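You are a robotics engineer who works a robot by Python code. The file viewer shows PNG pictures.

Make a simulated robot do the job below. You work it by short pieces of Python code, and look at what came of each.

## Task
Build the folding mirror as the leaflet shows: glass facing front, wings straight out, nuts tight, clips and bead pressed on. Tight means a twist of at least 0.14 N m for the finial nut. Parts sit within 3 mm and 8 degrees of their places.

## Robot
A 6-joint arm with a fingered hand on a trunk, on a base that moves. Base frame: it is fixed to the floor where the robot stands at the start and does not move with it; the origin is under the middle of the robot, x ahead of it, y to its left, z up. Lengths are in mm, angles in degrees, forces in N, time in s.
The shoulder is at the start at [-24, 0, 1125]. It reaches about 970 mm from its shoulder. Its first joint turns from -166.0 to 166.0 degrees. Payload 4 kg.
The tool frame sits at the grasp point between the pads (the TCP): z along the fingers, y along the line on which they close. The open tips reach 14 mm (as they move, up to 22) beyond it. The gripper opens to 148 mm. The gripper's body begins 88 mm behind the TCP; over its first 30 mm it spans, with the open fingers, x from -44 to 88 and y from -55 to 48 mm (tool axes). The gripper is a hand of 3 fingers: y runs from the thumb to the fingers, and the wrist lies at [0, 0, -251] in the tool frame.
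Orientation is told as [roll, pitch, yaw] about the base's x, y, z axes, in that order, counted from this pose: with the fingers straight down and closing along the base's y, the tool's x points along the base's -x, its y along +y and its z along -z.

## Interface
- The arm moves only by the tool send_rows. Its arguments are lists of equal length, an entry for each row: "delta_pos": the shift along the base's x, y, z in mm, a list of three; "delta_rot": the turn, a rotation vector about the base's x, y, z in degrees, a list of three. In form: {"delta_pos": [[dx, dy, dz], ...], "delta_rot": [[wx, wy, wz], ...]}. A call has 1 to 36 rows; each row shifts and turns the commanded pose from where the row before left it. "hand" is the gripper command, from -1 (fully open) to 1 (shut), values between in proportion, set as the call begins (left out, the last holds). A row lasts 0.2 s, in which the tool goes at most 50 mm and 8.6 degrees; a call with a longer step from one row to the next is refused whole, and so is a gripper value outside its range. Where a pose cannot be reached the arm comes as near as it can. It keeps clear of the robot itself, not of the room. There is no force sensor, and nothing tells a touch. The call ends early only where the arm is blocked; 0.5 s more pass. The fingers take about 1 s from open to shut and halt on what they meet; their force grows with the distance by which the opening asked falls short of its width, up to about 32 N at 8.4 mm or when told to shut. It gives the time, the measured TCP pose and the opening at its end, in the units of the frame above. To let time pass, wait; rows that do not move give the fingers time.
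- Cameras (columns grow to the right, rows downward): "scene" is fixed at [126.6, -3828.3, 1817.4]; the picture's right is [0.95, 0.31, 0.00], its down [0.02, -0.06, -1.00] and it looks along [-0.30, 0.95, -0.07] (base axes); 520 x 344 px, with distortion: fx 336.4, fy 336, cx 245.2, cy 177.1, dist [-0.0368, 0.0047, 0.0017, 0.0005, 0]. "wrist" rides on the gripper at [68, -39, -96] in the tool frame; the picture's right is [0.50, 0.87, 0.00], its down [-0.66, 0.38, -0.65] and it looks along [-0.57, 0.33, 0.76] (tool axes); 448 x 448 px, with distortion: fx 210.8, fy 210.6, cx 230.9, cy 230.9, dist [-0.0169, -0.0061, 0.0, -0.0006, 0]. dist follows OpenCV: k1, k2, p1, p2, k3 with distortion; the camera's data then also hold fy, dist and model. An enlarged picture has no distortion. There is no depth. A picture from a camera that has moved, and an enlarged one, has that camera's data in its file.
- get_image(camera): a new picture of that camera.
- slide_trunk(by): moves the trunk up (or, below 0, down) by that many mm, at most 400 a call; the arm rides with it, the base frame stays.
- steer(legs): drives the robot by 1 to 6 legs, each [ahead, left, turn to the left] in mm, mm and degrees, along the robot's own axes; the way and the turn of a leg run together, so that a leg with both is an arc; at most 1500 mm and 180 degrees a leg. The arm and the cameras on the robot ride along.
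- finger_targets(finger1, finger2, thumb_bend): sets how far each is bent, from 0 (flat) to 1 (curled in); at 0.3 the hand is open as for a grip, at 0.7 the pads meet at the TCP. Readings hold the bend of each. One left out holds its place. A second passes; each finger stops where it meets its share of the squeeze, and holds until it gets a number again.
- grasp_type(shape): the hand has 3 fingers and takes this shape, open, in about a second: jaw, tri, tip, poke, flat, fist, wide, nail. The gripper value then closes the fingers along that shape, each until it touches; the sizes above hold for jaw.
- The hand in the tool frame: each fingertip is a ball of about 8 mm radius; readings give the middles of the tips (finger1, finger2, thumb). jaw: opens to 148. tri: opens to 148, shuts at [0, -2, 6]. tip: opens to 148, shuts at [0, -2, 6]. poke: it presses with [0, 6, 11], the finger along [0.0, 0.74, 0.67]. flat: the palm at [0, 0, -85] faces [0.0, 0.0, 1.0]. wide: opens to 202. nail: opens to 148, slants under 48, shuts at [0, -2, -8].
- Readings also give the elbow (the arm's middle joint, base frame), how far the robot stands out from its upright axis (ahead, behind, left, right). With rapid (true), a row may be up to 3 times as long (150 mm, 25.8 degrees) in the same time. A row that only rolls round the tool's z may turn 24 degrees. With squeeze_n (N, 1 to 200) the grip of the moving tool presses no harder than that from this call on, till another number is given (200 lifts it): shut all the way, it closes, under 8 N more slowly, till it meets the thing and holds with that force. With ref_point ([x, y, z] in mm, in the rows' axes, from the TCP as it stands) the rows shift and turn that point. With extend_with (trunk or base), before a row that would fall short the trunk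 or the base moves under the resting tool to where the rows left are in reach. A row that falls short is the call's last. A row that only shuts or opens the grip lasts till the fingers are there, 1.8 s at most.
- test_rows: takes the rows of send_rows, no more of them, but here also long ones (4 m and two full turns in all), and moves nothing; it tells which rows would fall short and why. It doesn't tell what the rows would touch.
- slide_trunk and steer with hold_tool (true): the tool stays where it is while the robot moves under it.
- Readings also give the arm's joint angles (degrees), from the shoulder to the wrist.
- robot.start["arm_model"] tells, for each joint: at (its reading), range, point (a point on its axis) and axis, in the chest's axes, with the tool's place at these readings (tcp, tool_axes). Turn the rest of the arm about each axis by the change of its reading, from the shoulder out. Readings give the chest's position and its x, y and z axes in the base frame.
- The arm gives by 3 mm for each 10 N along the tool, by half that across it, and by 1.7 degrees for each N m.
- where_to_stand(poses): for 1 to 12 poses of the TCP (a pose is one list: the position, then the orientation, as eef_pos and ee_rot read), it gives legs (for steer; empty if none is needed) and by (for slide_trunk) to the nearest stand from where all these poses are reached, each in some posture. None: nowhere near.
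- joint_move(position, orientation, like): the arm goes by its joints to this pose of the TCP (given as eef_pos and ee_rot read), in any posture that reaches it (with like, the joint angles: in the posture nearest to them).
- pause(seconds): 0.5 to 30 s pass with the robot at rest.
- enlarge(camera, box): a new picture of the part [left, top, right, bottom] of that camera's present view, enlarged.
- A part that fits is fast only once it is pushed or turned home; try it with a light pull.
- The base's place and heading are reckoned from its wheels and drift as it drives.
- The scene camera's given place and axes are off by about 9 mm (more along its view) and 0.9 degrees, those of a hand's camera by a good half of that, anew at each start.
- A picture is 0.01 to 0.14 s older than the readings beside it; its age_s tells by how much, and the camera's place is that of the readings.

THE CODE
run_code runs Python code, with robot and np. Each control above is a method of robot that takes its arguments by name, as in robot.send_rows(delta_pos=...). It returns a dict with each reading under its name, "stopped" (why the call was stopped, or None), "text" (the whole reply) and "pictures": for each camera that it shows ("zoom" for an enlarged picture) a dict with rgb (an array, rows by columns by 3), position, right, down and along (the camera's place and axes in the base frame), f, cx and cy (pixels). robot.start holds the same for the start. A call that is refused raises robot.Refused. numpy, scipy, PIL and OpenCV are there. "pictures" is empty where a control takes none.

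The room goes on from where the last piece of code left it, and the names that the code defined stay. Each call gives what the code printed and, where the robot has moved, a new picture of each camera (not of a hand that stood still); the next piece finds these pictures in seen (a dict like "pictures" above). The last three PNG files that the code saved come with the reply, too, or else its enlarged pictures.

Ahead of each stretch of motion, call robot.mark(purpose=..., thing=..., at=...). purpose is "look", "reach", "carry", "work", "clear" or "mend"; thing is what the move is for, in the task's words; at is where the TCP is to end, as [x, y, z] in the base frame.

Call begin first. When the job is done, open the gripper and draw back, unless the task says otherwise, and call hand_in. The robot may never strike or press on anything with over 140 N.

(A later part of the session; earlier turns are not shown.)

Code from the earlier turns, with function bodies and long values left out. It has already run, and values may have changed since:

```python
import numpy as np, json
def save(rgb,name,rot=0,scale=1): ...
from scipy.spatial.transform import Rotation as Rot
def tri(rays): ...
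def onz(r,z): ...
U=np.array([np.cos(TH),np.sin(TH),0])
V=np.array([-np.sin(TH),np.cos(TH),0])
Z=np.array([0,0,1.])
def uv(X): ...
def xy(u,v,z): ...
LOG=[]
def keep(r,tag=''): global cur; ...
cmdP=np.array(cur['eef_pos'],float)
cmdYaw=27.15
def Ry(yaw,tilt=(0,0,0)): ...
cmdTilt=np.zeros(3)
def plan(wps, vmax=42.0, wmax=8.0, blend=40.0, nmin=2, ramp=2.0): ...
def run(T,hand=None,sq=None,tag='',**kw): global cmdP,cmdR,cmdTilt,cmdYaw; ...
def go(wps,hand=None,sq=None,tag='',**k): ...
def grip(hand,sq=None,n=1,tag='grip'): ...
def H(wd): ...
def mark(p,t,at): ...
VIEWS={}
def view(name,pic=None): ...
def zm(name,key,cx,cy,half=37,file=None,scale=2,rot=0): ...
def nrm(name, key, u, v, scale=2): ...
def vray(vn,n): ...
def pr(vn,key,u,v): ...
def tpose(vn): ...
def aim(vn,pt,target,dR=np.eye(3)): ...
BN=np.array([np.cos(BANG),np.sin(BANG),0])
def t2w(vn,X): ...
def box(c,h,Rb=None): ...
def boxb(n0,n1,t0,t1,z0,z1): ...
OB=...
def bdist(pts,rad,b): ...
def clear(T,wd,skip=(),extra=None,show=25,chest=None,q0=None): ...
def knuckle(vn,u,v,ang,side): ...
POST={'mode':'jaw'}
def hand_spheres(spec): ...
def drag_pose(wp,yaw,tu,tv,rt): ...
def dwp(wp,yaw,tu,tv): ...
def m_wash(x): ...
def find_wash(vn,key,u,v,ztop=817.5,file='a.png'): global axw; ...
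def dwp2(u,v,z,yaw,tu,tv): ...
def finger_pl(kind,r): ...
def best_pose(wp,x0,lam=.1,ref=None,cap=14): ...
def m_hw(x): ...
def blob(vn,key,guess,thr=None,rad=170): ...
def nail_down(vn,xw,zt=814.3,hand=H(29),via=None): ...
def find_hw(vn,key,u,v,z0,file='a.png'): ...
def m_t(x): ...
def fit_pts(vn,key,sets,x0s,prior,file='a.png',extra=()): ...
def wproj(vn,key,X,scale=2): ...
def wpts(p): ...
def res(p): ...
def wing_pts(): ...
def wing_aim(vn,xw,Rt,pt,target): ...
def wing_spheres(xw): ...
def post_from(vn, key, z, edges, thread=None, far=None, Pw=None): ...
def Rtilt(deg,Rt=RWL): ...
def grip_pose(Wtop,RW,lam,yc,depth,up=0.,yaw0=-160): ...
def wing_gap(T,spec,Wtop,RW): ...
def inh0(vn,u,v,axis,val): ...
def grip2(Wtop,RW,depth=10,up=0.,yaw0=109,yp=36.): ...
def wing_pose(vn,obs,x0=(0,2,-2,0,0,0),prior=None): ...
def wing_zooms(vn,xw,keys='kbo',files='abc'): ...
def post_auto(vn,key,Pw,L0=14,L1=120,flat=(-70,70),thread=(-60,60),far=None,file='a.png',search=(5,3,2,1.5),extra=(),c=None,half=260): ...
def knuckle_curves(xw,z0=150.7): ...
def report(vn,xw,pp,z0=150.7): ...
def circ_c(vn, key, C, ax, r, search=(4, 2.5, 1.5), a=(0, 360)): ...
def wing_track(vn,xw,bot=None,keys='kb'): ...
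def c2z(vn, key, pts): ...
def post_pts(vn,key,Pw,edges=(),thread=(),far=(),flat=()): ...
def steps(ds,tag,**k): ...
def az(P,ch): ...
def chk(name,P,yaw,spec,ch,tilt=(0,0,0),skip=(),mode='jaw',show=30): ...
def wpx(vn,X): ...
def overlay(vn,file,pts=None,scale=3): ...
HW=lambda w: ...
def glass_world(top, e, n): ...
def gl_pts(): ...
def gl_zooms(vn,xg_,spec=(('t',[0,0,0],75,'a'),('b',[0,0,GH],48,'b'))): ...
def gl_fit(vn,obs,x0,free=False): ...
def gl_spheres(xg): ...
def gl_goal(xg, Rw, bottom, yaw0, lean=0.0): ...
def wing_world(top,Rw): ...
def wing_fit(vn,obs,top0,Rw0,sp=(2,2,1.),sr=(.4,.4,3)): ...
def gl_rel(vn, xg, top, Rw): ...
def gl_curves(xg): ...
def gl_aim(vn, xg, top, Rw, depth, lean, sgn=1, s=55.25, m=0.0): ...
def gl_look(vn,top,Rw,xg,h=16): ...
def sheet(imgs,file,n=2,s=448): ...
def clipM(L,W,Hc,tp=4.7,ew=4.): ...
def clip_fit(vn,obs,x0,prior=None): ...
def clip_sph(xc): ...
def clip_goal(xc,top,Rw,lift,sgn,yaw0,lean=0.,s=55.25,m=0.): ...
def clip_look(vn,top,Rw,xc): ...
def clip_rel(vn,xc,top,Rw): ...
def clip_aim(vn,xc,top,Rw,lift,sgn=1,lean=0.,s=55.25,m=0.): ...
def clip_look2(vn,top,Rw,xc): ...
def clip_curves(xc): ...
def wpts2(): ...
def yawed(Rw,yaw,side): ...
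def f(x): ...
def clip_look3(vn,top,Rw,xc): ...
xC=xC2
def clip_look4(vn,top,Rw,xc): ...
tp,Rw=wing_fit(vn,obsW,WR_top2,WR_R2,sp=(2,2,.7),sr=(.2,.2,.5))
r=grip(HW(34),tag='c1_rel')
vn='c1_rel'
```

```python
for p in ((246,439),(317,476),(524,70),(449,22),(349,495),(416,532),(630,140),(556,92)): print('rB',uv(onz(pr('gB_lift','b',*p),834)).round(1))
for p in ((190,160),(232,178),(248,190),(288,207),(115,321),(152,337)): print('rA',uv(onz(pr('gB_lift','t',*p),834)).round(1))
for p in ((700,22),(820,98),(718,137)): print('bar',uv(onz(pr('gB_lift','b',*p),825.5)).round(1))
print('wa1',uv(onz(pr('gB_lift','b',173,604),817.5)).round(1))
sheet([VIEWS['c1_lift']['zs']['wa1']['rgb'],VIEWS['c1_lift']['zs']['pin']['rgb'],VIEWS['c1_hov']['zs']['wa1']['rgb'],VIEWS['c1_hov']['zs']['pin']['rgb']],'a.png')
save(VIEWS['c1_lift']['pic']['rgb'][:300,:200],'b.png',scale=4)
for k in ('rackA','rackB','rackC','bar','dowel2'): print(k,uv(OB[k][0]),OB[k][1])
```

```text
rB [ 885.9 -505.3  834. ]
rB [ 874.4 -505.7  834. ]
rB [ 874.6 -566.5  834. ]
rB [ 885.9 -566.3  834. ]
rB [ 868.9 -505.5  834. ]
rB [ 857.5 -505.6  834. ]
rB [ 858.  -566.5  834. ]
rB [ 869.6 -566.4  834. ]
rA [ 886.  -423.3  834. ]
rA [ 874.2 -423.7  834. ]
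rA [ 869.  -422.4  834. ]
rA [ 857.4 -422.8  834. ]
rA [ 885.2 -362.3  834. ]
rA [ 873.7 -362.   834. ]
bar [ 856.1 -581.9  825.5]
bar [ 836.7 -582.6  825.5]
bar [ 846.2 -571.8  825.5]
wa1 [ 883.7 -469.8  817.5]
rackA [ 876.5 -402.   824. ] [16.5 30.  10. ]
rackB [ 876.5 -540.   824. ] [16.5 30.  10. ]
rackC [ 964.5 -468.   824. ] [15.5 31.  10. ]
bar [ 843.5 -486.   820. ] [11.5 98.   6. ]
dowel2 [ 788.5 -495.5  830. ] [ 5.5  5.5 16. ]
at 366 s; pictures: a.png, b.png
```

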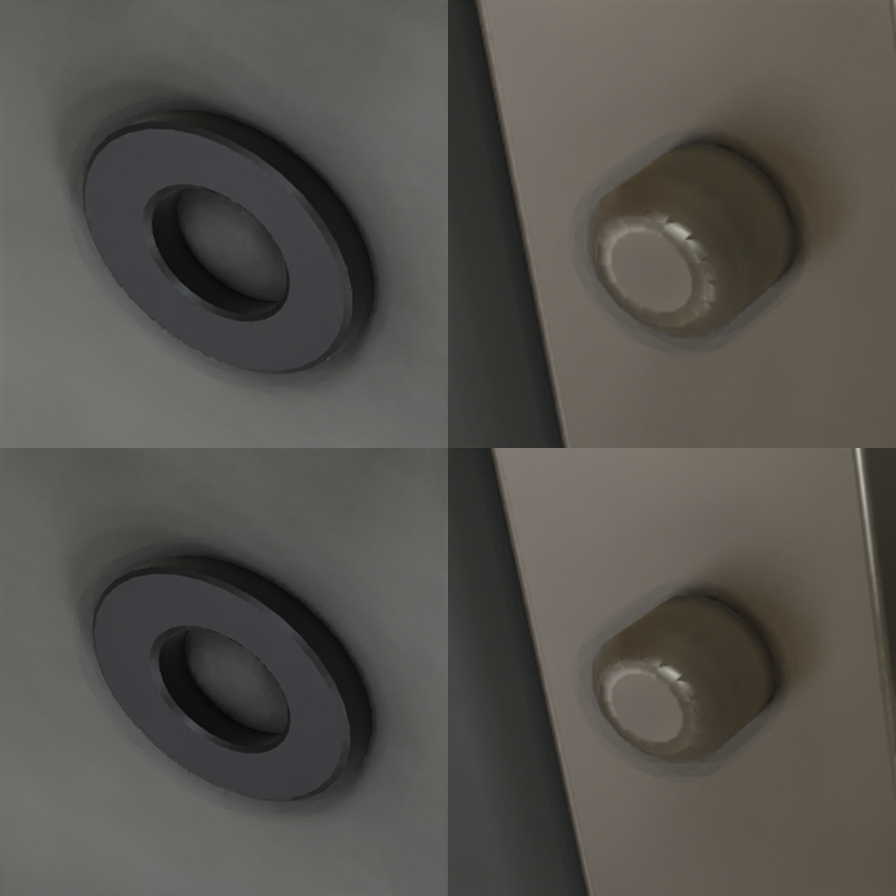

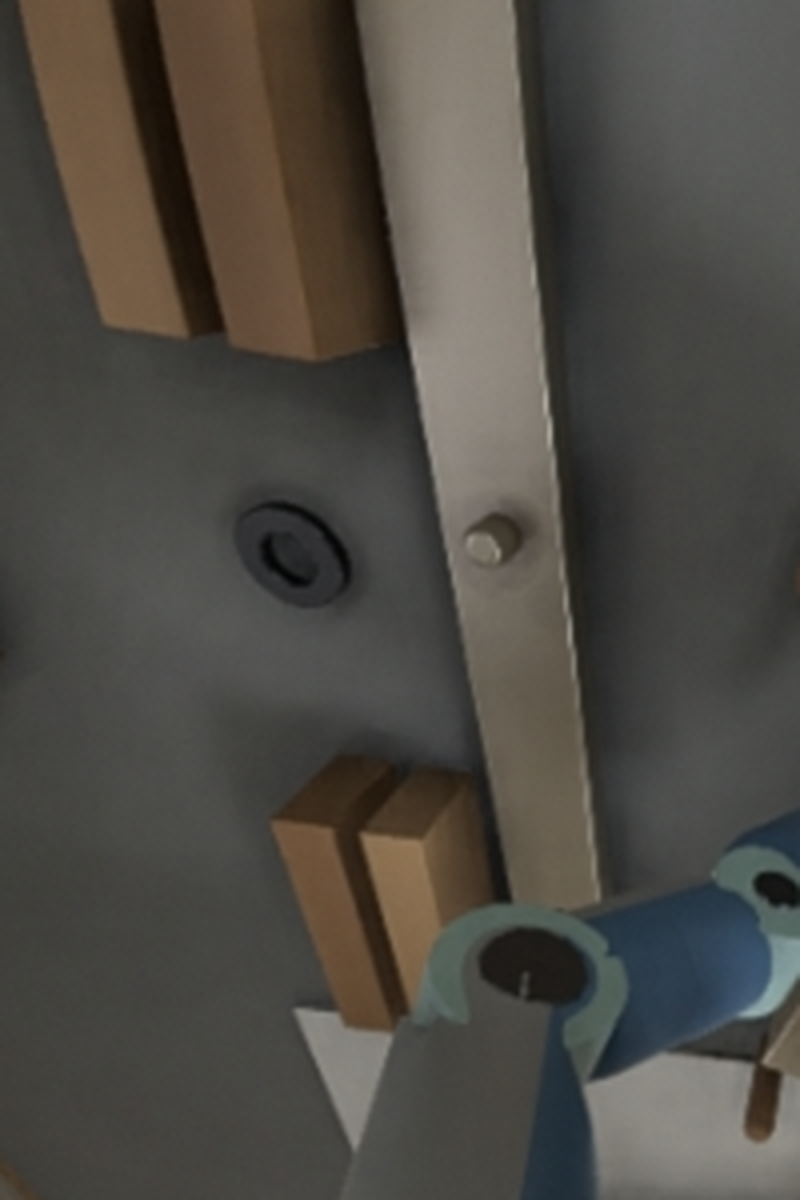

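```python
pl=lambda vn,x,y:vray(vn,nrm(vn,None,(x+.5)/4-.5,(y+.5)/4-.5))
for key,a,b in (('b',(246,439),(103,326)),('b',(317,476),(188,337)),('b',(349,495),(232,348)),('b',(416,532),(313,359)),('t',(190,160),(273,821)),('t',(232,178),(334,826)),('t',(248,190),(361,832)),('t',(288,207),(421,840))):
    X,e=tri([pr('gB_lift',key,*a),pl('c1_lift',*b)]);print(uv(X).round(1),e)
for b in ((335,755),(473,773),(403,342)): print('foot',uv(onz(pl('c1_lift',*b),814)).round(1))
X,e=tri([pr('gB_lift','b',173,604),pr('c1_lift','wa1',2*218,2*248),pr('c1_hov','wa1',2*222,2*(684-448))]);print('wa1',uv(X).round(1),e)
X,e=tri([pr('gA_lift2','b',81,667),pr('c1_lift','pin',2*(647-448),2*268),pr('c1_hov','pin',2*(641-448),2*(705-448))]);print('pin',uv(X).round(1),e)
X,e=tri([pr('gB_lift','b',718,137),pr('gA_lift2','t',107,298),pr('gB_hov','b',743,424)]);print('hole R',uv(X).round(1),e)
for z in (821,823,825.5):print(z,[uv(onz(pl('c1_lift',*b),z)).round(1) for b in ((356,0),(512,900),(527,0),(605,897))],uv(onz(pr('gA_lift2','b',318,88),z)).round(1))
```

```text
[ 886.5 -507.5  841.3] [0.32, 0.32]
[ 875.2 -507.9  841.4] [0.28, 0.28]
[ 869.9 -507.5  841. ] [0.38, 0.38]
[ 858.8 -508.   841.8] [0.21, 0.21]
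[ 886.4 -426.8  840.4] [0.44, 0.44]
[ 874.9 -427.6  840.6] [0.18, 0.18]
[ 869.9 -426.9  840.9] [0.18, 0.18]
[ 858.6 -427.4  841.2] [0.13, 0.13]
foot [ 888.5 -425.3  814. ]
foot [ 859.6 -426.3  814. ]
foot [ 859.9 -506.7  814. ]
wa1 [ 883.7 -469.5  817.8] [0.38, 0.69, 0.57]
pin [ 843. -483.  833.] [0.47, 0.26, 0.66]
hole R [ 845.7 -571.6  824.7] [0.35, 0.41, 0.73]
821 [array([ 856.7, -546.5,  821. ]), array([ 852.1, -397.2,  821. ]), array([ 835., -550.,  821.]), array([ 830.5, -402.3,  821. ])] [ 840.5 -396.6  821. ]
823 [array([ 855.8, -546.4,  823. ]), array([ 851.2, -399. ,  823. ]), array([ 834.3, -549.8,  823. ]), array([ 829.9, -404. ,  823. ])] [ 840.4 -396.2  823. ]
825.5 [array([ 854.6, -546.2,  825.5]), array([ 850.1, -401.2,  825.5]), array([ 833.4, -549.6,  825.5]), array([ 829.1, -406.2,  825.5])] [ 840.4 -395.8  825.5]
at 366 s; pictures: none, as the robot has not moved
```

```python
i0=[i for i,l in enumerate(LOG) if 'wa2' in l[0] or 'wa3' in l[0] or 'nail' in l[0]]
print(i0[:3],len(LOG))
tags=[(i,l[0]) for i,l in enumerate(LOG)]
for i,l in enumerate(LOG):
    if l[1]['shape'] in('nail','fingers') and l[1]['t']<200 and l[1]['eef_pos'][2]<900:
        d=l[1];print(i,l[0],d['t'],uv(np.array(d['eef_pos'])).round(1),d['ee_rot'],d['gripper_width'],d['shape'],d['bend'],d['fingertips'])
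```

```text
[33, 37, 40] 183
37 over wa2 77.1 [ 991.7 -377.   852.4] [7.5, -16.3, 57.7] 80.7 fingers [0.67, 0.67, 0.32] [[19.9, 10.6, -8.6], [-20.9, 12.7, -8.0], [0.6, -80.9, 6.5]]
38 thumb 78.4 [ 991.6 -377.1  852.5] [7.6, -16.4, 57.5] 71.5 fingers [0.67, 0.67, 0.35] [[19.9, 10.6, -8.6], [-20.9, 12.7, -8.0], [0.7, -70.6, 7.1]]
39 wait 79.9 [ 991.6 -377.1  852.5] [7.6, -16.4, 57.5] 58.8 fingers [0.67, 0.67, 0.36] [[19.9, 10.6, -8.6], [-20.9, 12.7, -8.0], [-0.1, -58.5, 7.4]]
40 press wa2 81.2 [ 992.3 -378.6  835.8] [7.6, -16.4, 57.5] 53.4 fingers [0.67, 0.67, 0.38] [[19.9, 10.6, -8.6], [-20.9, 12.7, -8.0], [-0.3, -53.2, 4.3]]
41 drag 1 82.9 [ 976.3 -364.3  835.7] [8.0, -10.4, 56.3] 46.3 fingers [0.67, 0.67, 0.39] [[19.9, 10.6, -8.6], [-20.9, 12.7, -8.0], [-0.1, -45.6, -0.6]]
42 over wa2 84.6 [ 990.3 -375.4  850.8] [7.7, -16.1, 57.9] 39.6 fingers [0.67, 0.67, 0.42] [[19.9, 10.6, -8.6], [-20.9, 12.7, -8.0], [-0.2, -39.6, -4.1]]
43 thumb 85.9 [ 990.2 -375.5  850.6] [7.7, -16.0, 57.9] 65.1 fingers [0.67, 0.67, 0.36] [[19.9, 10.6, -8.6], [-20.9, 12.7, -8.0], [0.0, -65.0, 3.6]]
44 wait 87.4 [ 990.2 -375.5  850.6] [7.7, -16.0, 57.9] 72.3 fingers [0.67, 0.67, 0.35] [[19.9, 10.6, -8.6], [-20.9, 12.7, -8.0], [-0.6, -72.5, 6.3]]
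45 press wa2 89.0 [ 986.  -361.1  840.7] [9.7, -13.2, 54.6] 72.1 fingers [0.67, 0.67, 0.36] [[19.9, 10.6, -8.6], [-20.9, 12.7, -8.0], [-0.6, -72.5, 6.3]]
46 drag 1 90.7 [ 970.9 -346.9  843.3] [11.3, -9.4, 53.0] 73.6 fingers [0.67, 0.67, 0.35] [[19.9, 10.6, -8.6], [-20.9, 12.7, -8.0], [-0.4, -74.0, 6.2]]
47 drag 2 92.6 [ 944.2 -325.8  850.5] [15.9, 0.7, 54.9] 73.7 fingers [0.67, 0.67, 0.35] [[19.9, 10.6, -8.6], [-20.9, 12.7, -8.0], [0.2, -74.2, 6.0]]
48 lift 93.7 [ 944.7 -325.5  862.2] [16.4, 0.8, 54.9] 72.4 fingers [0.67, 0.67, 0.36] [[19.9, 10.6, -8.6], [-20.9, 12.7, -8.0], [-0.4, -73.8, 6.2]]
49 over wa2 96.0 [ 976.8 -386.8  837.8] [0.2, 0.0, 56.7] 79.0 nail [0.68, 0.68, 0.37] [[19.2, 11.1, -7.9], [-19.1, 11.7, -7.6], [0.4, -61.5, 6.0]]
50 wait 102.0 [ 976.8 -386.7  837.8] [0.2, 0.0, 56.7] 81.3 nail [0.74, 0.75, 0.31] [[9.6, 5.8, -13.6], [-10.4, 6.4, -12.5], [0.1, -61.1, 7.8]]
51 resync fingers 105.5 [ 973.2 -391.7  850.3] [0.2, 0.0, 56.7] 77.8 nail [0.64, 0.63, 0.4] [[24.1, 13.7, -7.7], [-24.6, 13.8, -8.0], [-0.2, -53.2, 5.5]]
52 wait 108.5 [ 973.3 -391.6  850.3] [0.2, 0.0, 56.7] 74.4 nail [0.77, 0.77, 0.38] [[8.1, 4.8, -17.2], [-7.5, 3.8, -18.2], [0.1, -47.1, 8.1]]
53 open wide 112.7 [ 976.2 -392.   852.3] [0.2, 0.0, 56.7] 140.8 nail [0.32, 0.32, 0.32] [[68.5, 39.2, 5.3], [-68.1, 39.0, 6.5], [0.2, -78.2, 6.0]]
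54 grip 115.3 [ 976.1 -392.1  852.3] [0.2, 0.0, 56.7] 28.0 nail [0.68, 0.68, 0.56] [[18.8, 10.6, -7.7], [-19.1, 11.0, -8.4], [-0.3, -23.0, -8.2]]
55 nails down 117.0 [ 978.1 -393.4  816.1] [0.2, 0.0, 56.7] 28.0 nail [0.68, 0.67, 0.56] [[18.8, 10.6, -7.7], [-19.1, 11.0, -8.4], [-0.2, -21.6, -8.7]]
56 touch 117.4 [ 979.1 -395.   813.8] [0.2, 0.0, 56.7] 28.0 nail [0.68, 0.67, 0.56] [[18.8, 10.6, -7.7], [-19.1, 11.0, -8.4], [-0.2, -21.6, -8.7]]
57 grip 118.8 [ 979.2 -395.   813.5] [0.2, 0.0, 56.7] 12.1 nail [0.72, 0.72, 0.6] [[11.8, 7.8, -8.4], [-11.8, 5.9, -7.5], [0.4, -15.0, -8.2]]
58 lift 119.6 [ 979.2 -395.9  826.2] [0.2, 0.0, 56.7] 12.0 nail [0.72, 0.72, 0.6] [[11.8, 7.8, -8.4], [-10.5, 5.8, -7.8], [0.4, -15.0, -8.2]]
65 over wa3 132.9 [ 983.3 -429.4  864.4] [17.6, -16.1, 49.5] 71.3 fingers [0.68, 0.68, 0.35] [[17.9, 11.0, -7.9], [-17.7, 10.0, -8.3], [0.0, -72.9, 5.7]]
66 press wa3 133.9 [ 982.2 -427.7  850.3] [18.0, -15.7, 49.4] 71.3 fingers [0.68, 0.68, 0.35] [[17.9, 11.0, -7.9], [-17.7, 10.0, -8.3], [-0.1, -72.2, 5.9]]
67 drag 1 136.0 [ 970.5 -375.2  846.6] [13.5, -5.5, 55.5] 73.1 fingers [0.68, 0.68, 0.34] [[17.9, 11.0, -7.9], [-17.7, 10.0, -8.3], [0.3, -74.9, 6.0]]
68 reseat 137.6 [ 972.4 -383.4  846.5] [13.8, -6.3, 55.4] 71.2 fingers [0.68, 0.68, 0.34] [[17.9, 11.0, -7.9], [-17.7, 10.0, -8.3], [0.2, -72.9, 5.8]]
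69 drag 2 139.9 [ 944.3 -322.9  850.3] [16.0, 0.9, 55.2] 71.8 fingers [0.68, 0.68, 0.34] [[17.9, 11.0, -7.9], [-17.7, 10.0, -8.3], [0.6, -73.1, 6.4]]
70 lift 141.2 [ 944.2 -323.4  865.4] [16.1, 0.8, 55.1] 71.1 fingers [0.68, 0.68, 0.35] [[17.9, 11.0, -7.9], [-17.7, 10.0, -8.3], [0.7, -71.4, 6.1]]
71 thumb 142.4 [ 944.1 -323.4  865.2] [16.1, 0.8, 55.2] 36.1 fingers [0.68, 0.68, 0.37] [[17.9, 11.0, -7.9], [-17.7, 10.0, -8.3], [0.1, -34.5, 5.7]]
72 over wa3 144.7 [ 973.2 -378.9  845.2] [0.0, 0.3, 56.9] 23.5 fingers [0.68, 0.68, 0.57] [[17.9, 11.0, -7.9], [-17.7, 10.0, -8.3], [-0.6, -23.0, -4.2]]
73 nails down 146.4 [ 970.4 -374.6  815.2] [0.0, 0.3, 56.9] 28.8 nail [0.67, 0.67, 0.56] [[19.9, 11.9, -7.1], [-18.1, 11.2, -8.3], [-0.3, -22.5, -7.6]]
74 grip 147.9 [ 970.4 -374.7  815. ] [0.0, 0.3, 56.9] 11.4 nail [0.72, 0.72, 0.6] [[12.8, 6.8, -8.5], [-10.7, 6.1, -7.8], [-0.3, -14.5, -7.7]]
75 lift 149.0 [ 970.5 -375.2  835.7] [0.0, 0.3, 56.9] 11.0 nail [0.72, 0.72, 0.6] [[12.8, 6.8, -8.5], [-10.7, 6.1, -7.8], [-0.3, -14.5, -7.7]]
at 366 s; pictures: none, as the robot has not moved
```

```python
Ruv=np.array([U,V,Z]).T
def boxu(u0,u1,v0,v1,z0,z1): return box(xy((u0+u1)/2,(v0+v1)/2,(z0+z1)/2),[(u1-u0)/2,(v1-v0)/2,(z1-z0)/2],Ruv)
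OB['rackA']=boxu(858.5,887,-427.3,-367,814,841);OB['rackB']=boxu(858.5,887,-568,-507.5,814,841);OB['dowel2']=boxu(782,792,-497.5,-487.5,814,846)
OB['bar']=box(xy(843,-483.6,819.3),[10.3,98.5,5.4],Rot.from_rotvec([0,0,np.radians(1.7)]).as_matrix()@Ruv);OB['pin']=boxu(840,846,-486,-480,824,833)
chN=(np.array(cur['chest position']),np.array(cur['chest axes']).T)
# rack C from stored views
for a,b in (((126,160),(110,189)),((145,167),(131,198)),((137,120),(122,143)),((161,126),(153,148))):
    X,e=tri([vray('gB_lift',nrm('gB_lift',None,*a)),vray('gB_grip',nrm('gB_grip',None,*b))]);print('rC',uv(X).round(1),e,uv(onz(vray('gB_lift',nrm('gB_lift',None,*a)),841)).round(1))
W4=onz(pr('gB_lift','wa4',448,448),817.5);print(uv(W4))
sheet([VIEWS['gB_lift']['zs']['wa4']['rgb'],VIEWS['w2_hov']['zs']['wa4']['rgb']],'a.png')
save(VIEWS['gB_lift']['pic']['rgb'][100:180,110:190],'b.png',scale=10)
```

```text
rC [ 977.7 -427.1  827.3] [0.48, 0.48] [ 974.9 -435.2  841. ]
rC [ 949.  -439.2  843. ] [0.18, 0.18] [ 949.1 -438.   841. ]
rC [ 981.3 -481.7  809.7] [0.53, 0.53] [ 974.5 -493.9  841. ]
rC [ 952.9 -481.4  784.5] [1.14, 1.14] [ 946.3 -501.7  841. ]
[988.97 -43.37 817.5 ]
at 366 s; pictures: a.png, b.png
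```

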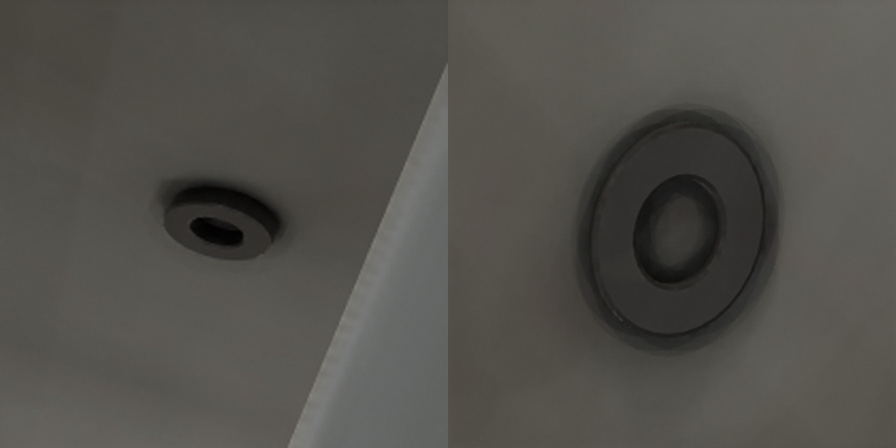

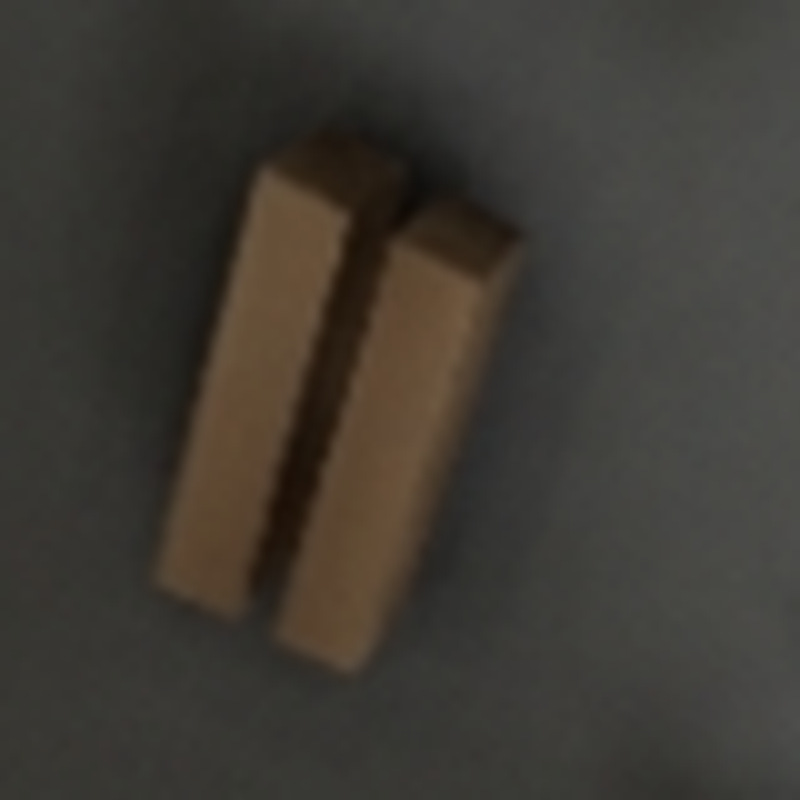

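```python
for p in ((156,585),(356,678),(262,165),(482,284)):
    print(uv(onz(vray('gB_lift',nrm('gB_lift',None,110+(p[0]+.5)/10-.5,100+(p[1]+.5)/10-.5)),841)).round(1))
OB['rackC']=boxu(947.5,977,-498,-436,814,841)
def minclear(P,yaw,spec,mode,tilt=(0,0,0),keys=('rackA','rackB','rackC','bar','pin','leaflet','strutR','sill','wall','fin1','fin2')):
    POST['mode']=mode;S=hand_spheres(spec);pts=P+S[:,:3]@Ry(yaw,tilt).T
    d={k:bdist(pts,S[:,3],OB[k]).min() for k in keys};k=min(d,key=d.get);return round(d[k],1),k
for du,dv in ((0,0),(8,0),(12,0),(16,0),(20,0),(24,0),(28,0),(16,4),(20,4)):
    P=xy(883.7+du,-469.5+dv,814.3);res=[(minclear(P,y,27,'nail'),y) for y in range(-240,60,3)]
    res.sort(key=lambda r:-r[0][0]);print(du,dv,res[:5])
W4=xy(989,-42.5,814.3)
for yaw in (-123,-63,-3):
    for lean in (0,3,6):
        t=-V*lean;chk('w4 %d %d'%(yaw,lean),W4,yaw,28,chN,tilt=t,mode='nail')
```

```text
[ 976.6 -437.5  841. ]
[ 948.8 -437.6  841. ]
[ 976.9 -497.6  841. ]
[ 949.2 -497.5  841. ]
0 0 [((np.float64(-6.6), 'bar'), -198), ((np.float64(-6.6), 'bar'), -195), ((np.float64(-6.6), 'bar'), -192), ((np.float64(-6.6), 'bar'), -78), ((np.float64(-6.6), 'bar'), -75)]
8 0 [((np.float64(-2.9), 'rackB'), -207), ((np.float64(-2.9), 'bar'), -204), ((np.float64(-2.9), 'rackB'), -87), ((np.float64(-2.9), 'bar'), -84), ((np.float64(-2.9), 'rackB'), 33)]
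12 0 [((np.float64(-0.5), 'bar'), -207), ((np.float64(-0.5), 'bar'), -87), ((np.float64(-0.5), 'bar'), 33), ((np.float64(-0.8), 'bar'), -204), ((np.float64(-0.8), 'bar'), -84)]
16 0 [((np.float64(0.2), 'bar'), -198), ((np.float64(0.2), 'bar'), -165), ((np.float64(0.2), 'bar'), -78), ((np.float64(0.2), 'bar'), -45), ((np.float64(0.2), 'bar'), 42)]
20 0 [((np.float64(1.9), 'bar'), -192), ((np.float64(1.9), 'bar'), -72), ((np.float64(1.9), 'bar'), 48), ((np.float64(1.7), 'bar'), -189), ((np.float64(1.7), 'bar'), -174)]
24 0 [((np.float64(4.2), 'bar'), -183), ((np.float64(4.2), 'bar'), -180), ((np.float64(4.2), 'bar'), -63), ((np.float64(4.2), 'bar'), -60), ((np.float64(4.2), 'bar'), 57)]
28 0 [((np.float64(2.5), 'rackC'), -180), ((np.float64(2.5), 'rackC'), -60), ((np.float64(2.1), 'rackC'), -183), ((np.float64(2.1), 'rackC'), -63), ((np.float64(2.1), 'rackC'), 57)]
16 4 [((np.float64(0.6), 'bar'), -201), ((np.float64(0.6), 'bar'), -81), ((np.float64(0.6), 'bar'), 39), ((np.float64(0.3), 'bar'), -198), ((np.float64(0.3), 'bar'), -78)]
20 4 [((np.float64(2.0), 'bar'), -192), ((np.float64(2.0), 'bar'), -72), ((np.float64(2.0), 'bar'), 48), ((np.float64(1.8), 'bar'), -189), ((np.float64(1.8), 'bar'), -69)]
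w4 -123 0  err 0.0 [-4. 55.  0. 69. -1. 49. 66.] {'sill': (1, 'body'), 'wall': (10, 'finger'), 'leaflet': (20, 'arm')}
w4 -123 3  err 0.0 [-4. 53.  0. 73. -1. 43. 66.] {'sill': (11, 'body'), 'wall': (13, 'finger'), 'leaflet': (13, 'arm')}
w4 -123 6  err 0.0 [-4. 52.  0. 77. -2. 38. 67.] {'sill': (20, 'cam'), 'wall': (15, 'finger'), 'leaflet': (8, 'arm')}
w4 -63 0   err 0.0 [-4. 55.  0. 69. -1. 49.  6.] {'sill': (1, 'body'), 'leaflet': (20, 'arm'), 'foot': (21, 'finger')}
w4 -63 3   err 0.0 [-4. 53.  0. 73. -1. 43.  6.] {'sill': (11, 'body'), 'leaflet': (13, 'arm'), 'strutL': (30, 'cam'), 'foot': (19, 'finger')}
w4 -63 6   err 0.0 [-4. 52.  0. 77. -2. 38.  7.] {'sill': (20, 'body'), 'leaflet': (8, 'arm'), 'strutL': (24, 'cam'), 'foot': (16, 'finger')}
w4 -3 0    err 0.0 [ -4.  55.   0.  69.  -1.  49. -54.] {'sill': (1, 'body'), 'wall': (10, 'finger'), 'leaflet': (20, 'arm')}
w4 -3 3    err 0.0 [ -4.  53.   0.  73.  -1.  43. -54.] {'sill': (11, 'body'), 'wall': (13, 'finger'), 'leaflet': (13, 'arm'), 'strutL': (29, 'cam')}
w4 -3 6    err 0.0 [ -4.  52.   0.  77.  -2.  38. -53.] {'sill': (20, 'body'), 'wall': (15, 'finger'), 'leaflet': (8, 'arm'), 'strutL': (28, 'cam')}
at 366 s; pictures: none, as the robot has not moved
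```

```python
OB['rackC']=boxu(948.5,977,-498,-437,814,841);POST['mode']='jaw'
W1=xy(883.7,-469.5,817.6)
Ph=W1+U*12+Z*(862-817.6)
wps=[(cmdP+Z*45,None),(xy(700,-470,1070),-67,np.zeros(3)),(xy(885,-470,960),-63,np.zeros(3)),(Ph,-63,np.zeros(3))]
T=plan(wps,vmax=42,blend=50);clear(T,34,show=30)
mark('reach','washer',W1+U*12+Z*12)
r=run(T,tag='wa1_hov')
vn='wa1_hov';view(vn)['sp']=(1.5,.2)
n=wpx(vn,W1)[0][0];print(n);zm(vn,'a',n[0],n[1],30,'a.png')
```

```text
clearance {'clipR': (3.3, 0.5, 'finger'), 'gR': (5.3, 0.0, 'finger'), 'wR_out': (8.7, 0.0, 'finger'), 'wR_in': (11.9, 0.0, 'finger'), 'postR': (18.4, 0.0, 'finger'), 'rackB': (21.6, 13.0, 'finger'), 'rackA': (23.9, 13.0, 'finger'), 'leaflet': (25.8, 10.5, 'cam'), 'pin': (25.8, 13.0, 'finger'), 'bar': (26.9, 13.0, 'finger')} rows 13 | q min [ 36.  13.   0.  63.   5.  52. -53.] max [ 58.  55.   0. 111.   6.  62. -37.]
wa1_hov t 369.1 pos [1010.2, -12.4, 859.4] uv [ 894.47 -469.67  859.4 ] rot [-0.2, 0.1, -62.7] w 34.0 j [35.8, 55.0, 0.0, 63.1, 5.4, 55.9, -37.9] stop None
   err(meas-cmd) uv [-1.23 -0.17 -2.6 ] rot [-0.    0.22  0.3 ] chest [337.0, 59.2, 1130.1]
[218.86 188.81]
at 369 s; pictures: scene, wrist, a.png
```

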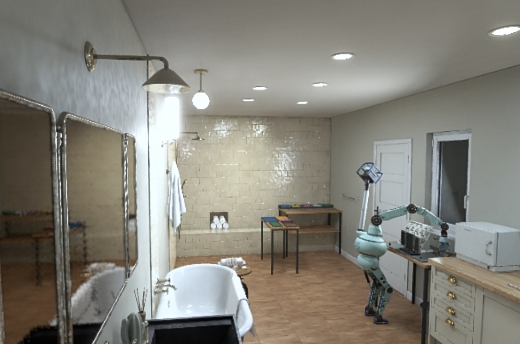

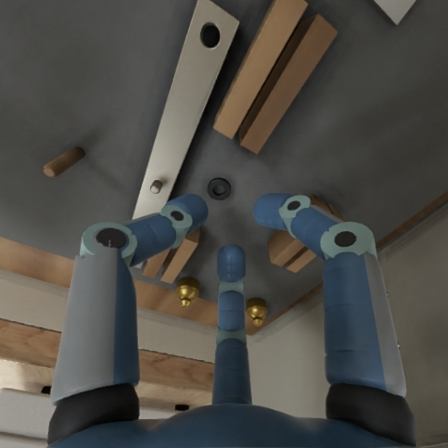

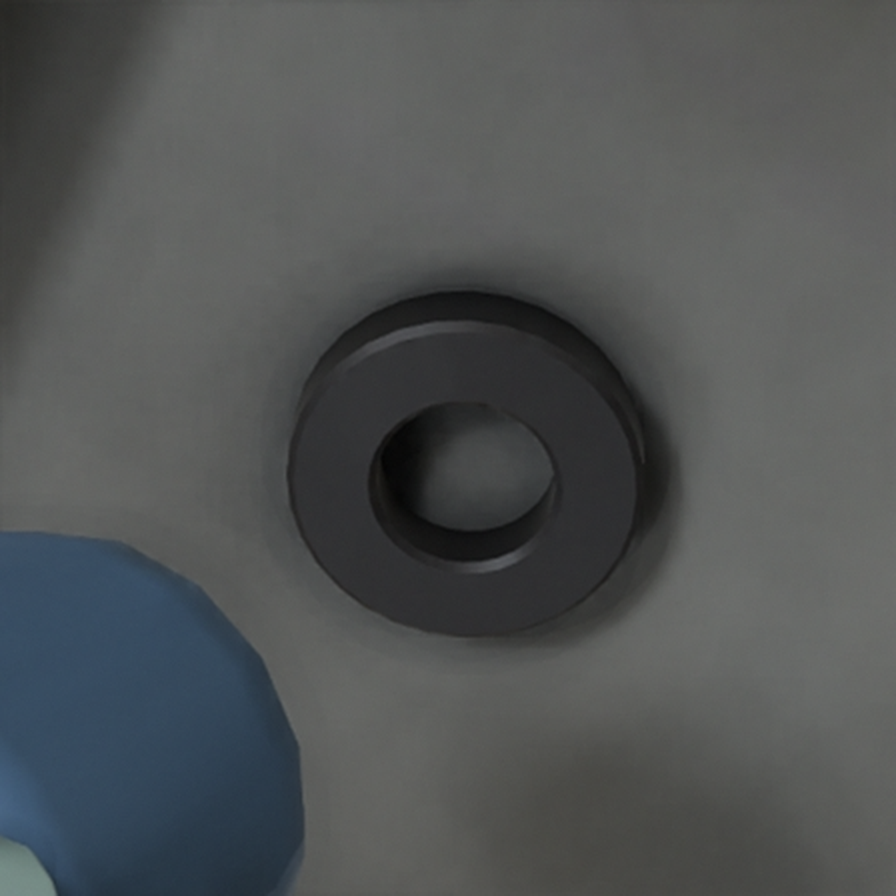

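```python
zm(vn,'holeL',211,33,32);zm(vn,'pin',157,186,16);zm(vn,'f1',188,292,22);zm(vn,'f2',257,311,22)
xw=find_wash(vn,'a',464,484,file='b.png')
W1=t2w(vn,xw[:3])
w=aim(vn,np.array([0,-12,14.]),W1-Z*(1.2+2.2));print(uv(w[0]))
T=plan([(w[0]+Z*12,None),w],vmax=11,blend=6);clear(T,8,show=20)
mark('reach','washer',w[0])
r=run(T,hand=HW(8),tag='wa1_press');print(r['fingertips'])
vn='wa1_press';view(vn)['sp']=(1.5,.2);zm(vn,'a',222,215,40,'a.png')
```

```text
washer [-0.26 -9.73 42.43  9.08  4.61  3.99] rms 0.37 world [ 884.59 -470.81  817.52]
[ 897.89 -469.71  830.16]
clearance {'bar': (15.8, 5.0, 'finger'), 'rackB': (17.1, 5.0, 'finger'), 'pin': (17.9, 5.0, 'finger'), 'rackA': (19.6, 5.0, 'finger')} rows 5 | q min [ 35.  55.   0.  62.   5.  54. -37.] max [ 36.  58.   0.  63.   5.  56. -37.]
wa1_press t 370.5 pos [1013.1, -10.7, 828.9] uv [ 897.82 -469.47  828.9 ] rot [-0.2, 0.1, -62.7] w 9.0 j [35.4, 58.2, 0.0, 61.7, 5.4, 54.1, -37.6] stop None
   err(meas-cmd) uv [-0.07  0.24 -1.26] rot [-0.    0.22  0.3 ] chest [336.8, 59.3, 1130.2]
[[8.7, 4.3, 4.7], [-9.6, 5.5, 4.7], [-0.2, -9.8, 3.2]]
at 370 s; pictures: scene, wrist, b.png, a.png
```

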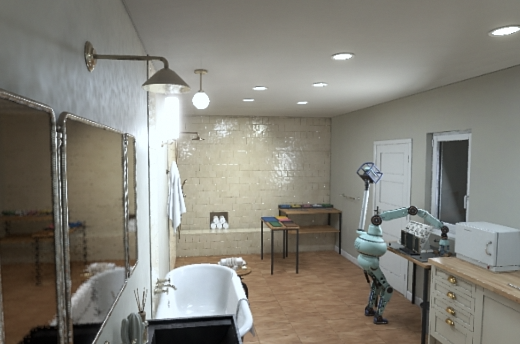

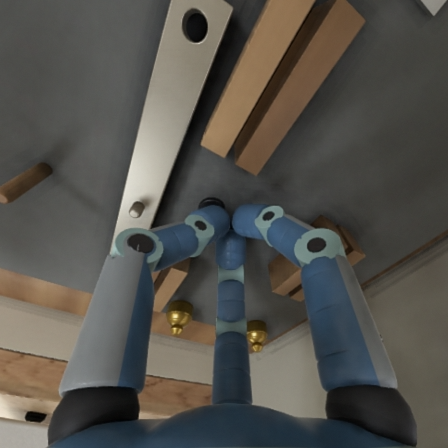

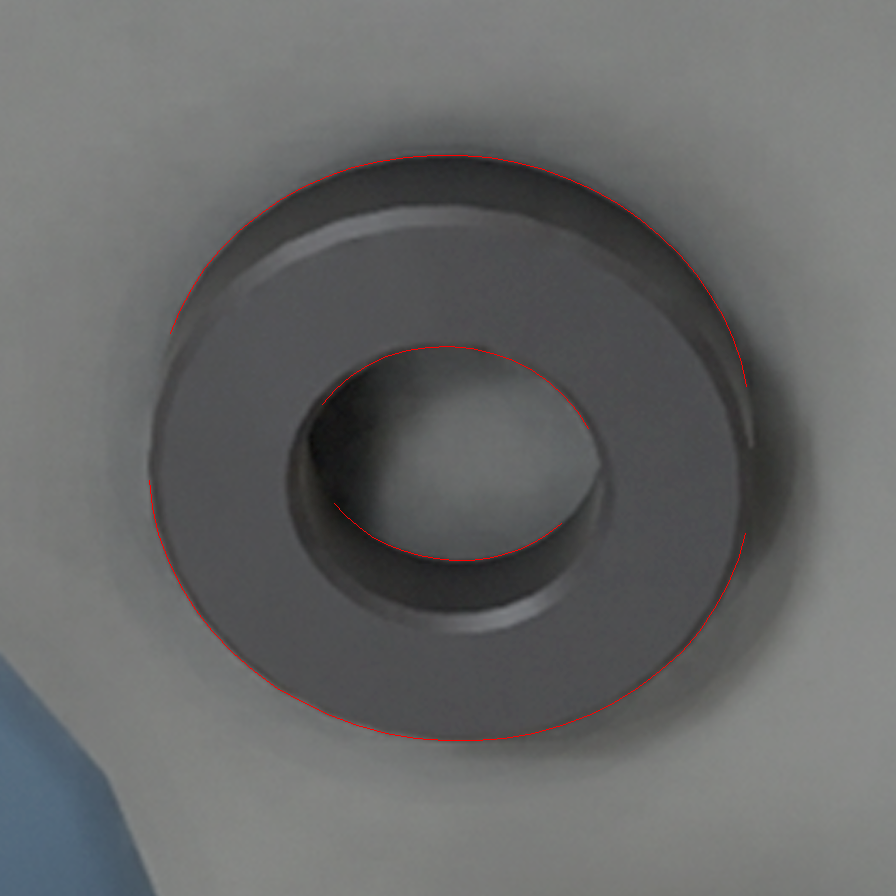

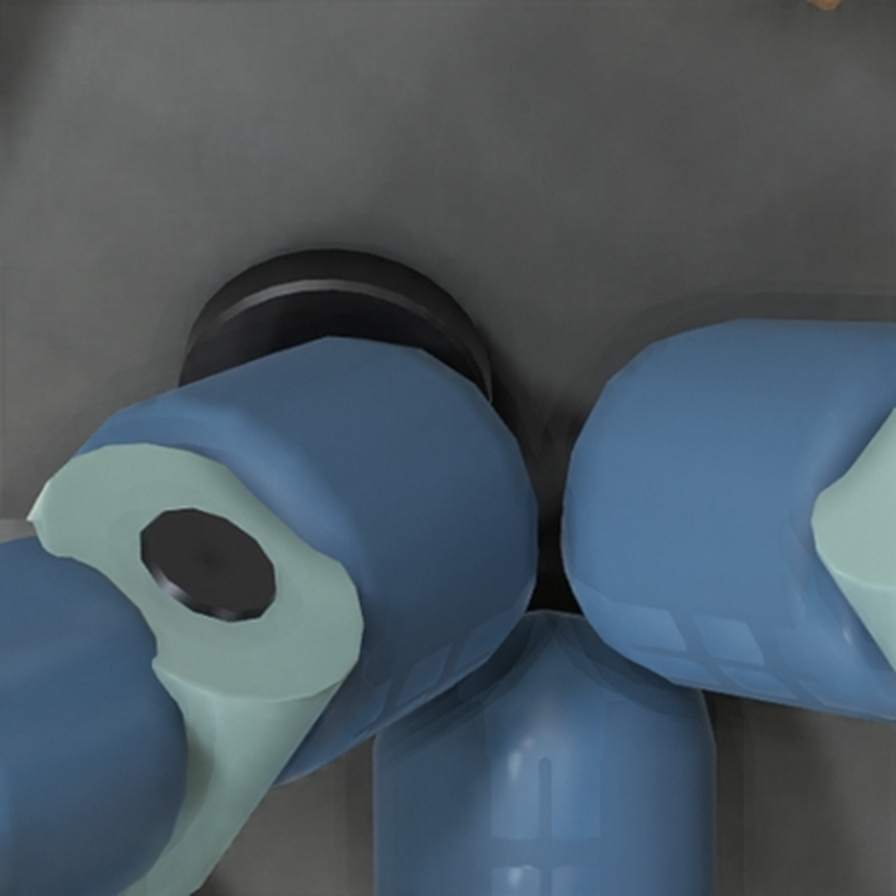

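```python
mark('carry','washer',cmdP+U*24)
ds=[U*a-Z*min(.8,a*.3) for a in (1.5,5,10,15,20,23,24.5)]
T=np.array([np.r_[cmdP+d,cmdYaw,cmdTilt] for d in [0*U]+ds]);clear(T,8,show=20)
r=steps(ds,'wa1_drag');print(r['fingertips'])
vn='wa1_drag';view(vn)['sp']=(1.5,.2);zm(vn,'a',222,215,40,'a.png')
```

```text
clearance {'rackC': (1.6, 7.0, 'finger'), 'bar': (15.8, 0.0, 'finger'), 'rackB': (17.1, 0.0, 'finger'), 'pin': (17.9, 0.0, 'finger'), 'rackA': (19.6, 0.0, 'finger')} rows 7 | q min [ 34.  58.   0.  53.   5.  54. -37.] max [ 35.  62.   0.  62.   5.  58. -36.]
wa1_drag t 372.3 pos [1034.6, -0.0, 830.9] uv [ 921.84 -469.7   830.9 ] rot [-0.3, 0.1, -62.8] w 8.7 j [34.3, 62.0, 0.0, 53.1, 4.9, 58.9, -35.9] stop None
   err(meas-cmd) uv [-0.56  0.02  1.54] rot [-0.05  0.31  0.2 ] chest [336.5, 59.3, 1130.1]
[[10.2, 6.3, 7.2], [-9.4, 5.6, 6.0], [-0.8, -13.3, 6.0]]
at 372 s; pictures: scene, wrist, a.png
```

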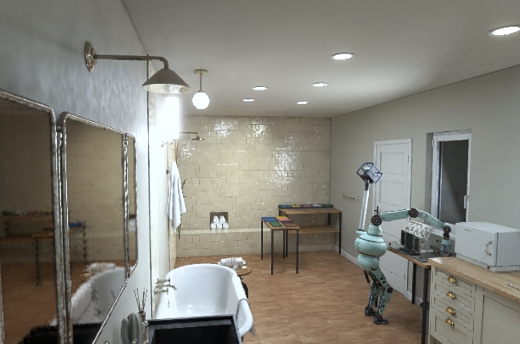

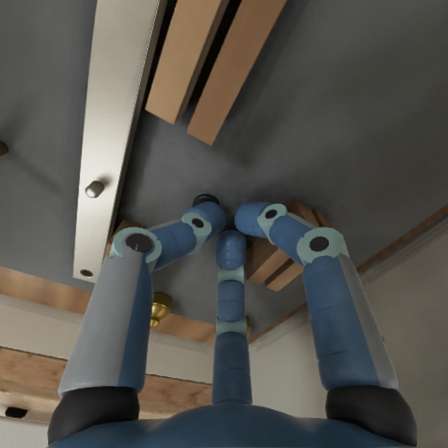

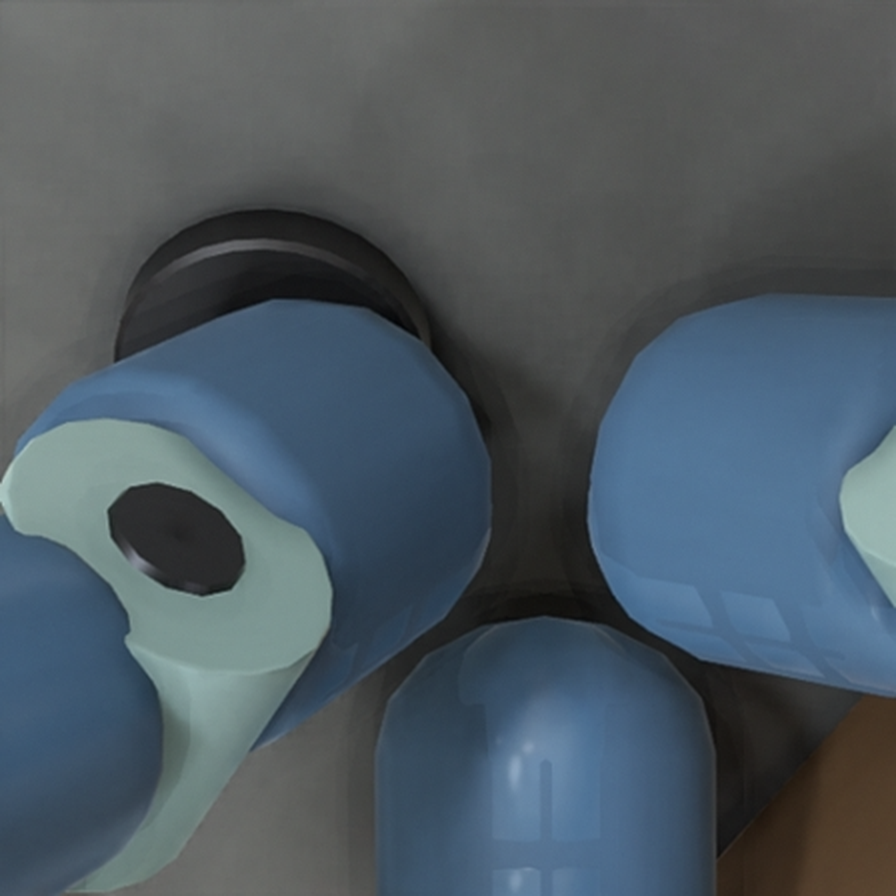

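```python
Ph=xy(906,-470,866)
mark('reach','washer',xy(906,-470,814))
r=go([(cmdP+Z*12,None),(Ph,None)],vmax=18,blend=8,tag='wa1_up')
r=keep(robot.grasp_type(shape='nail'),'nail');print(r['fingertips']);POST['mode']='nail'
vn='wa1_hov2';view(vn)['sp']=(1.5,.2)
n=wpx(vn,xy(905.3,-470.5,817.5))[0][0];zm(vn,'a',n[0],n[1],30,'a.png')
```

```text
wa1_up t 373.8 pos [1021.8, -10.1, 864.4] uv [ 905.85 -472.89  864.4 ] rot [-0.1, 0.1, -62.7] w 8.3 j [35.4, 56.1, 0.0, 59.6, 5.2, 58.3, -37.2] stop None
   err(meas-cmd) uv [-0.15 -2.89 -1.6 ] rot [0.04 0.13 0.3 ] chest [337.0, 59.3, 1130.1]
nail t 374.7 pos [1021.5, -9.8, 864.1] uv [ 905.71 -472.48  864.1 ] rot [-0.2, 0.1, -62.7] w 140.5 j [35.3, 56.1, 0.0, 59.6, 5.2, 58.3, -37.1] stop None
[[70.3, 39.2, 6.8], [-68.8, 39.4, 6.7], [-0.2, -81.0, 6.5]]
at 375 s; pictures: scene, wrist, a.png
```

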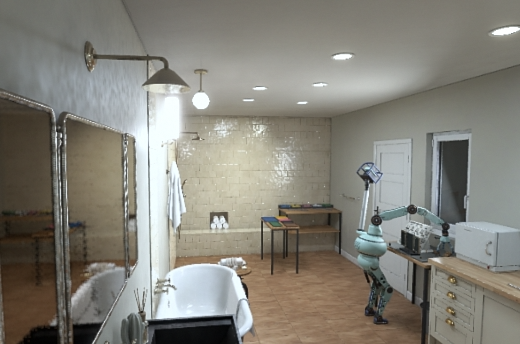

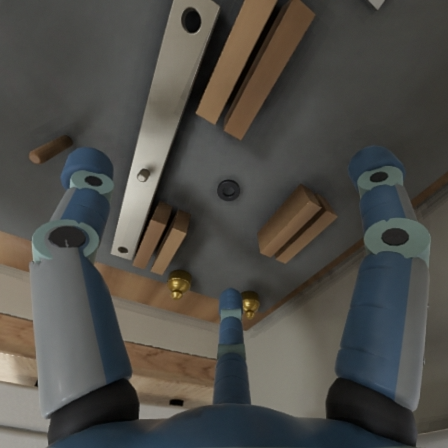

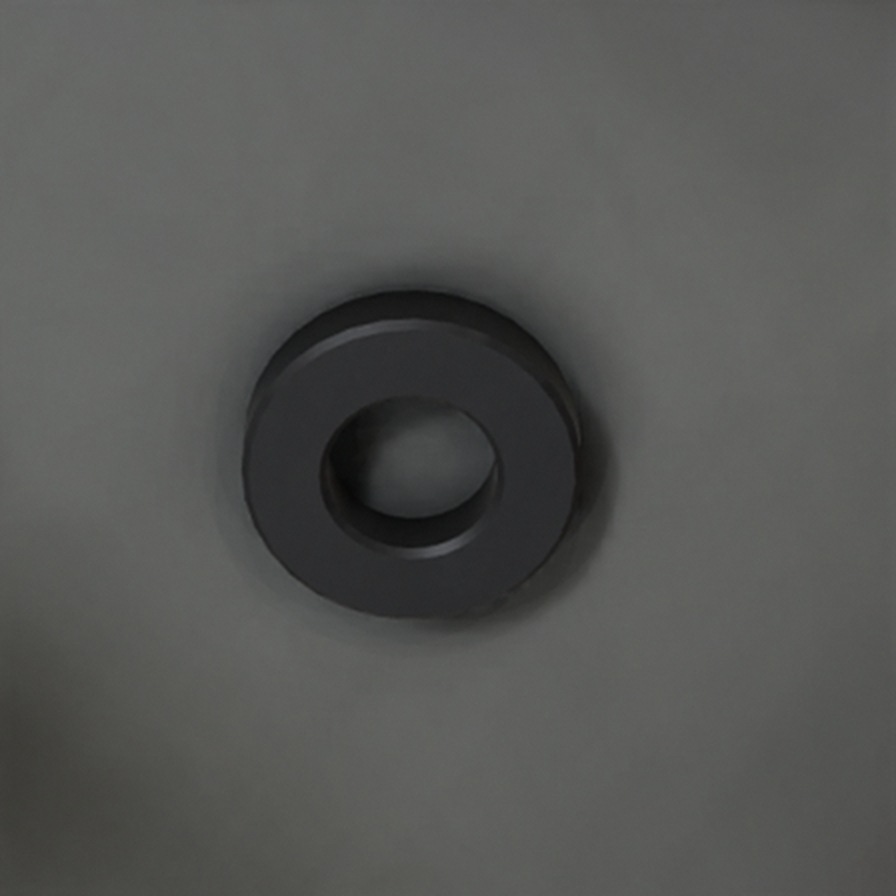

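```python
zm(vn,'holeL',192,20,19);zm(vn,'pin',144,175,14);zm(vn,'holeR',123,250,14);zm(vn,'f1',179,285,20);zm(vn,'f2',249,304,20)
xw=find_wash(vn,'a',411,474,file='b.png');W1=t2w(vn,xw[:3])
tgt=cmdP+(W1*[1,1,0]+U*1.2+Z*814.6-tpose(vn)[1]);d=tgt-cmdP
fr=[(0,0),(.2,.03),(.5,.08),(.8,.15),(1,.25),(1,.45),(1,.65),(1,.82),(1,.93),(1,1)]
T=np.array([np.r_[cmdP+d*[a,a,b],cmdYaw-3*a,cmdTilt] for a,b in fr]);clear(T,28,show=15)
r=run(T,hand=H(28),tag='wa1_down');print(r['fingertips'],r['bend'])
vn='wa1_down';view(vn)['sp']=(1.5,.2);zm(vn,'a',231,228,45,'a.png')
```

```text
washer [-0.05 -1.63 47.15  9.    4.6   3.94] rms 0.34 world [ 903.75 -472.47  817.48]
clearance {'bar': (3.6, 9.0, 'finger'), 'rackC': (6.5, 9.0, 'finger'), 'pin': (8.3, 9.0, 'finger')} rows 9 | q min [ 35.  56.   0.  59.   5.  54. -37.] max [ 35.  61.   0.  60.   5.  58. -34.]
wa1_down t 377.1 pos [1018.5, -8.5, 815.8] uv [ 903.63 -469.96  815.8 ] rot [-0.4, 0.0, -66.1] w 29.9 j [34.9, 60.7, 0.0, 58.9, 5.1, 54.6, -33.7] stop None
   err(meas-cmd) uv [-1.81  0.   -0.17] rot [-0.16  0.37 -0.1 ] chest [336.4, 59.4, 1130.1]
[[19.2, 11.2, -7.4], [-18.4, 10.9, -8.3], [-0.2, -23.8, -7.7]] [0.67, 0.67, 0.54]
at 377 s; pictures: scene, wrist, b.png, a.png
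```

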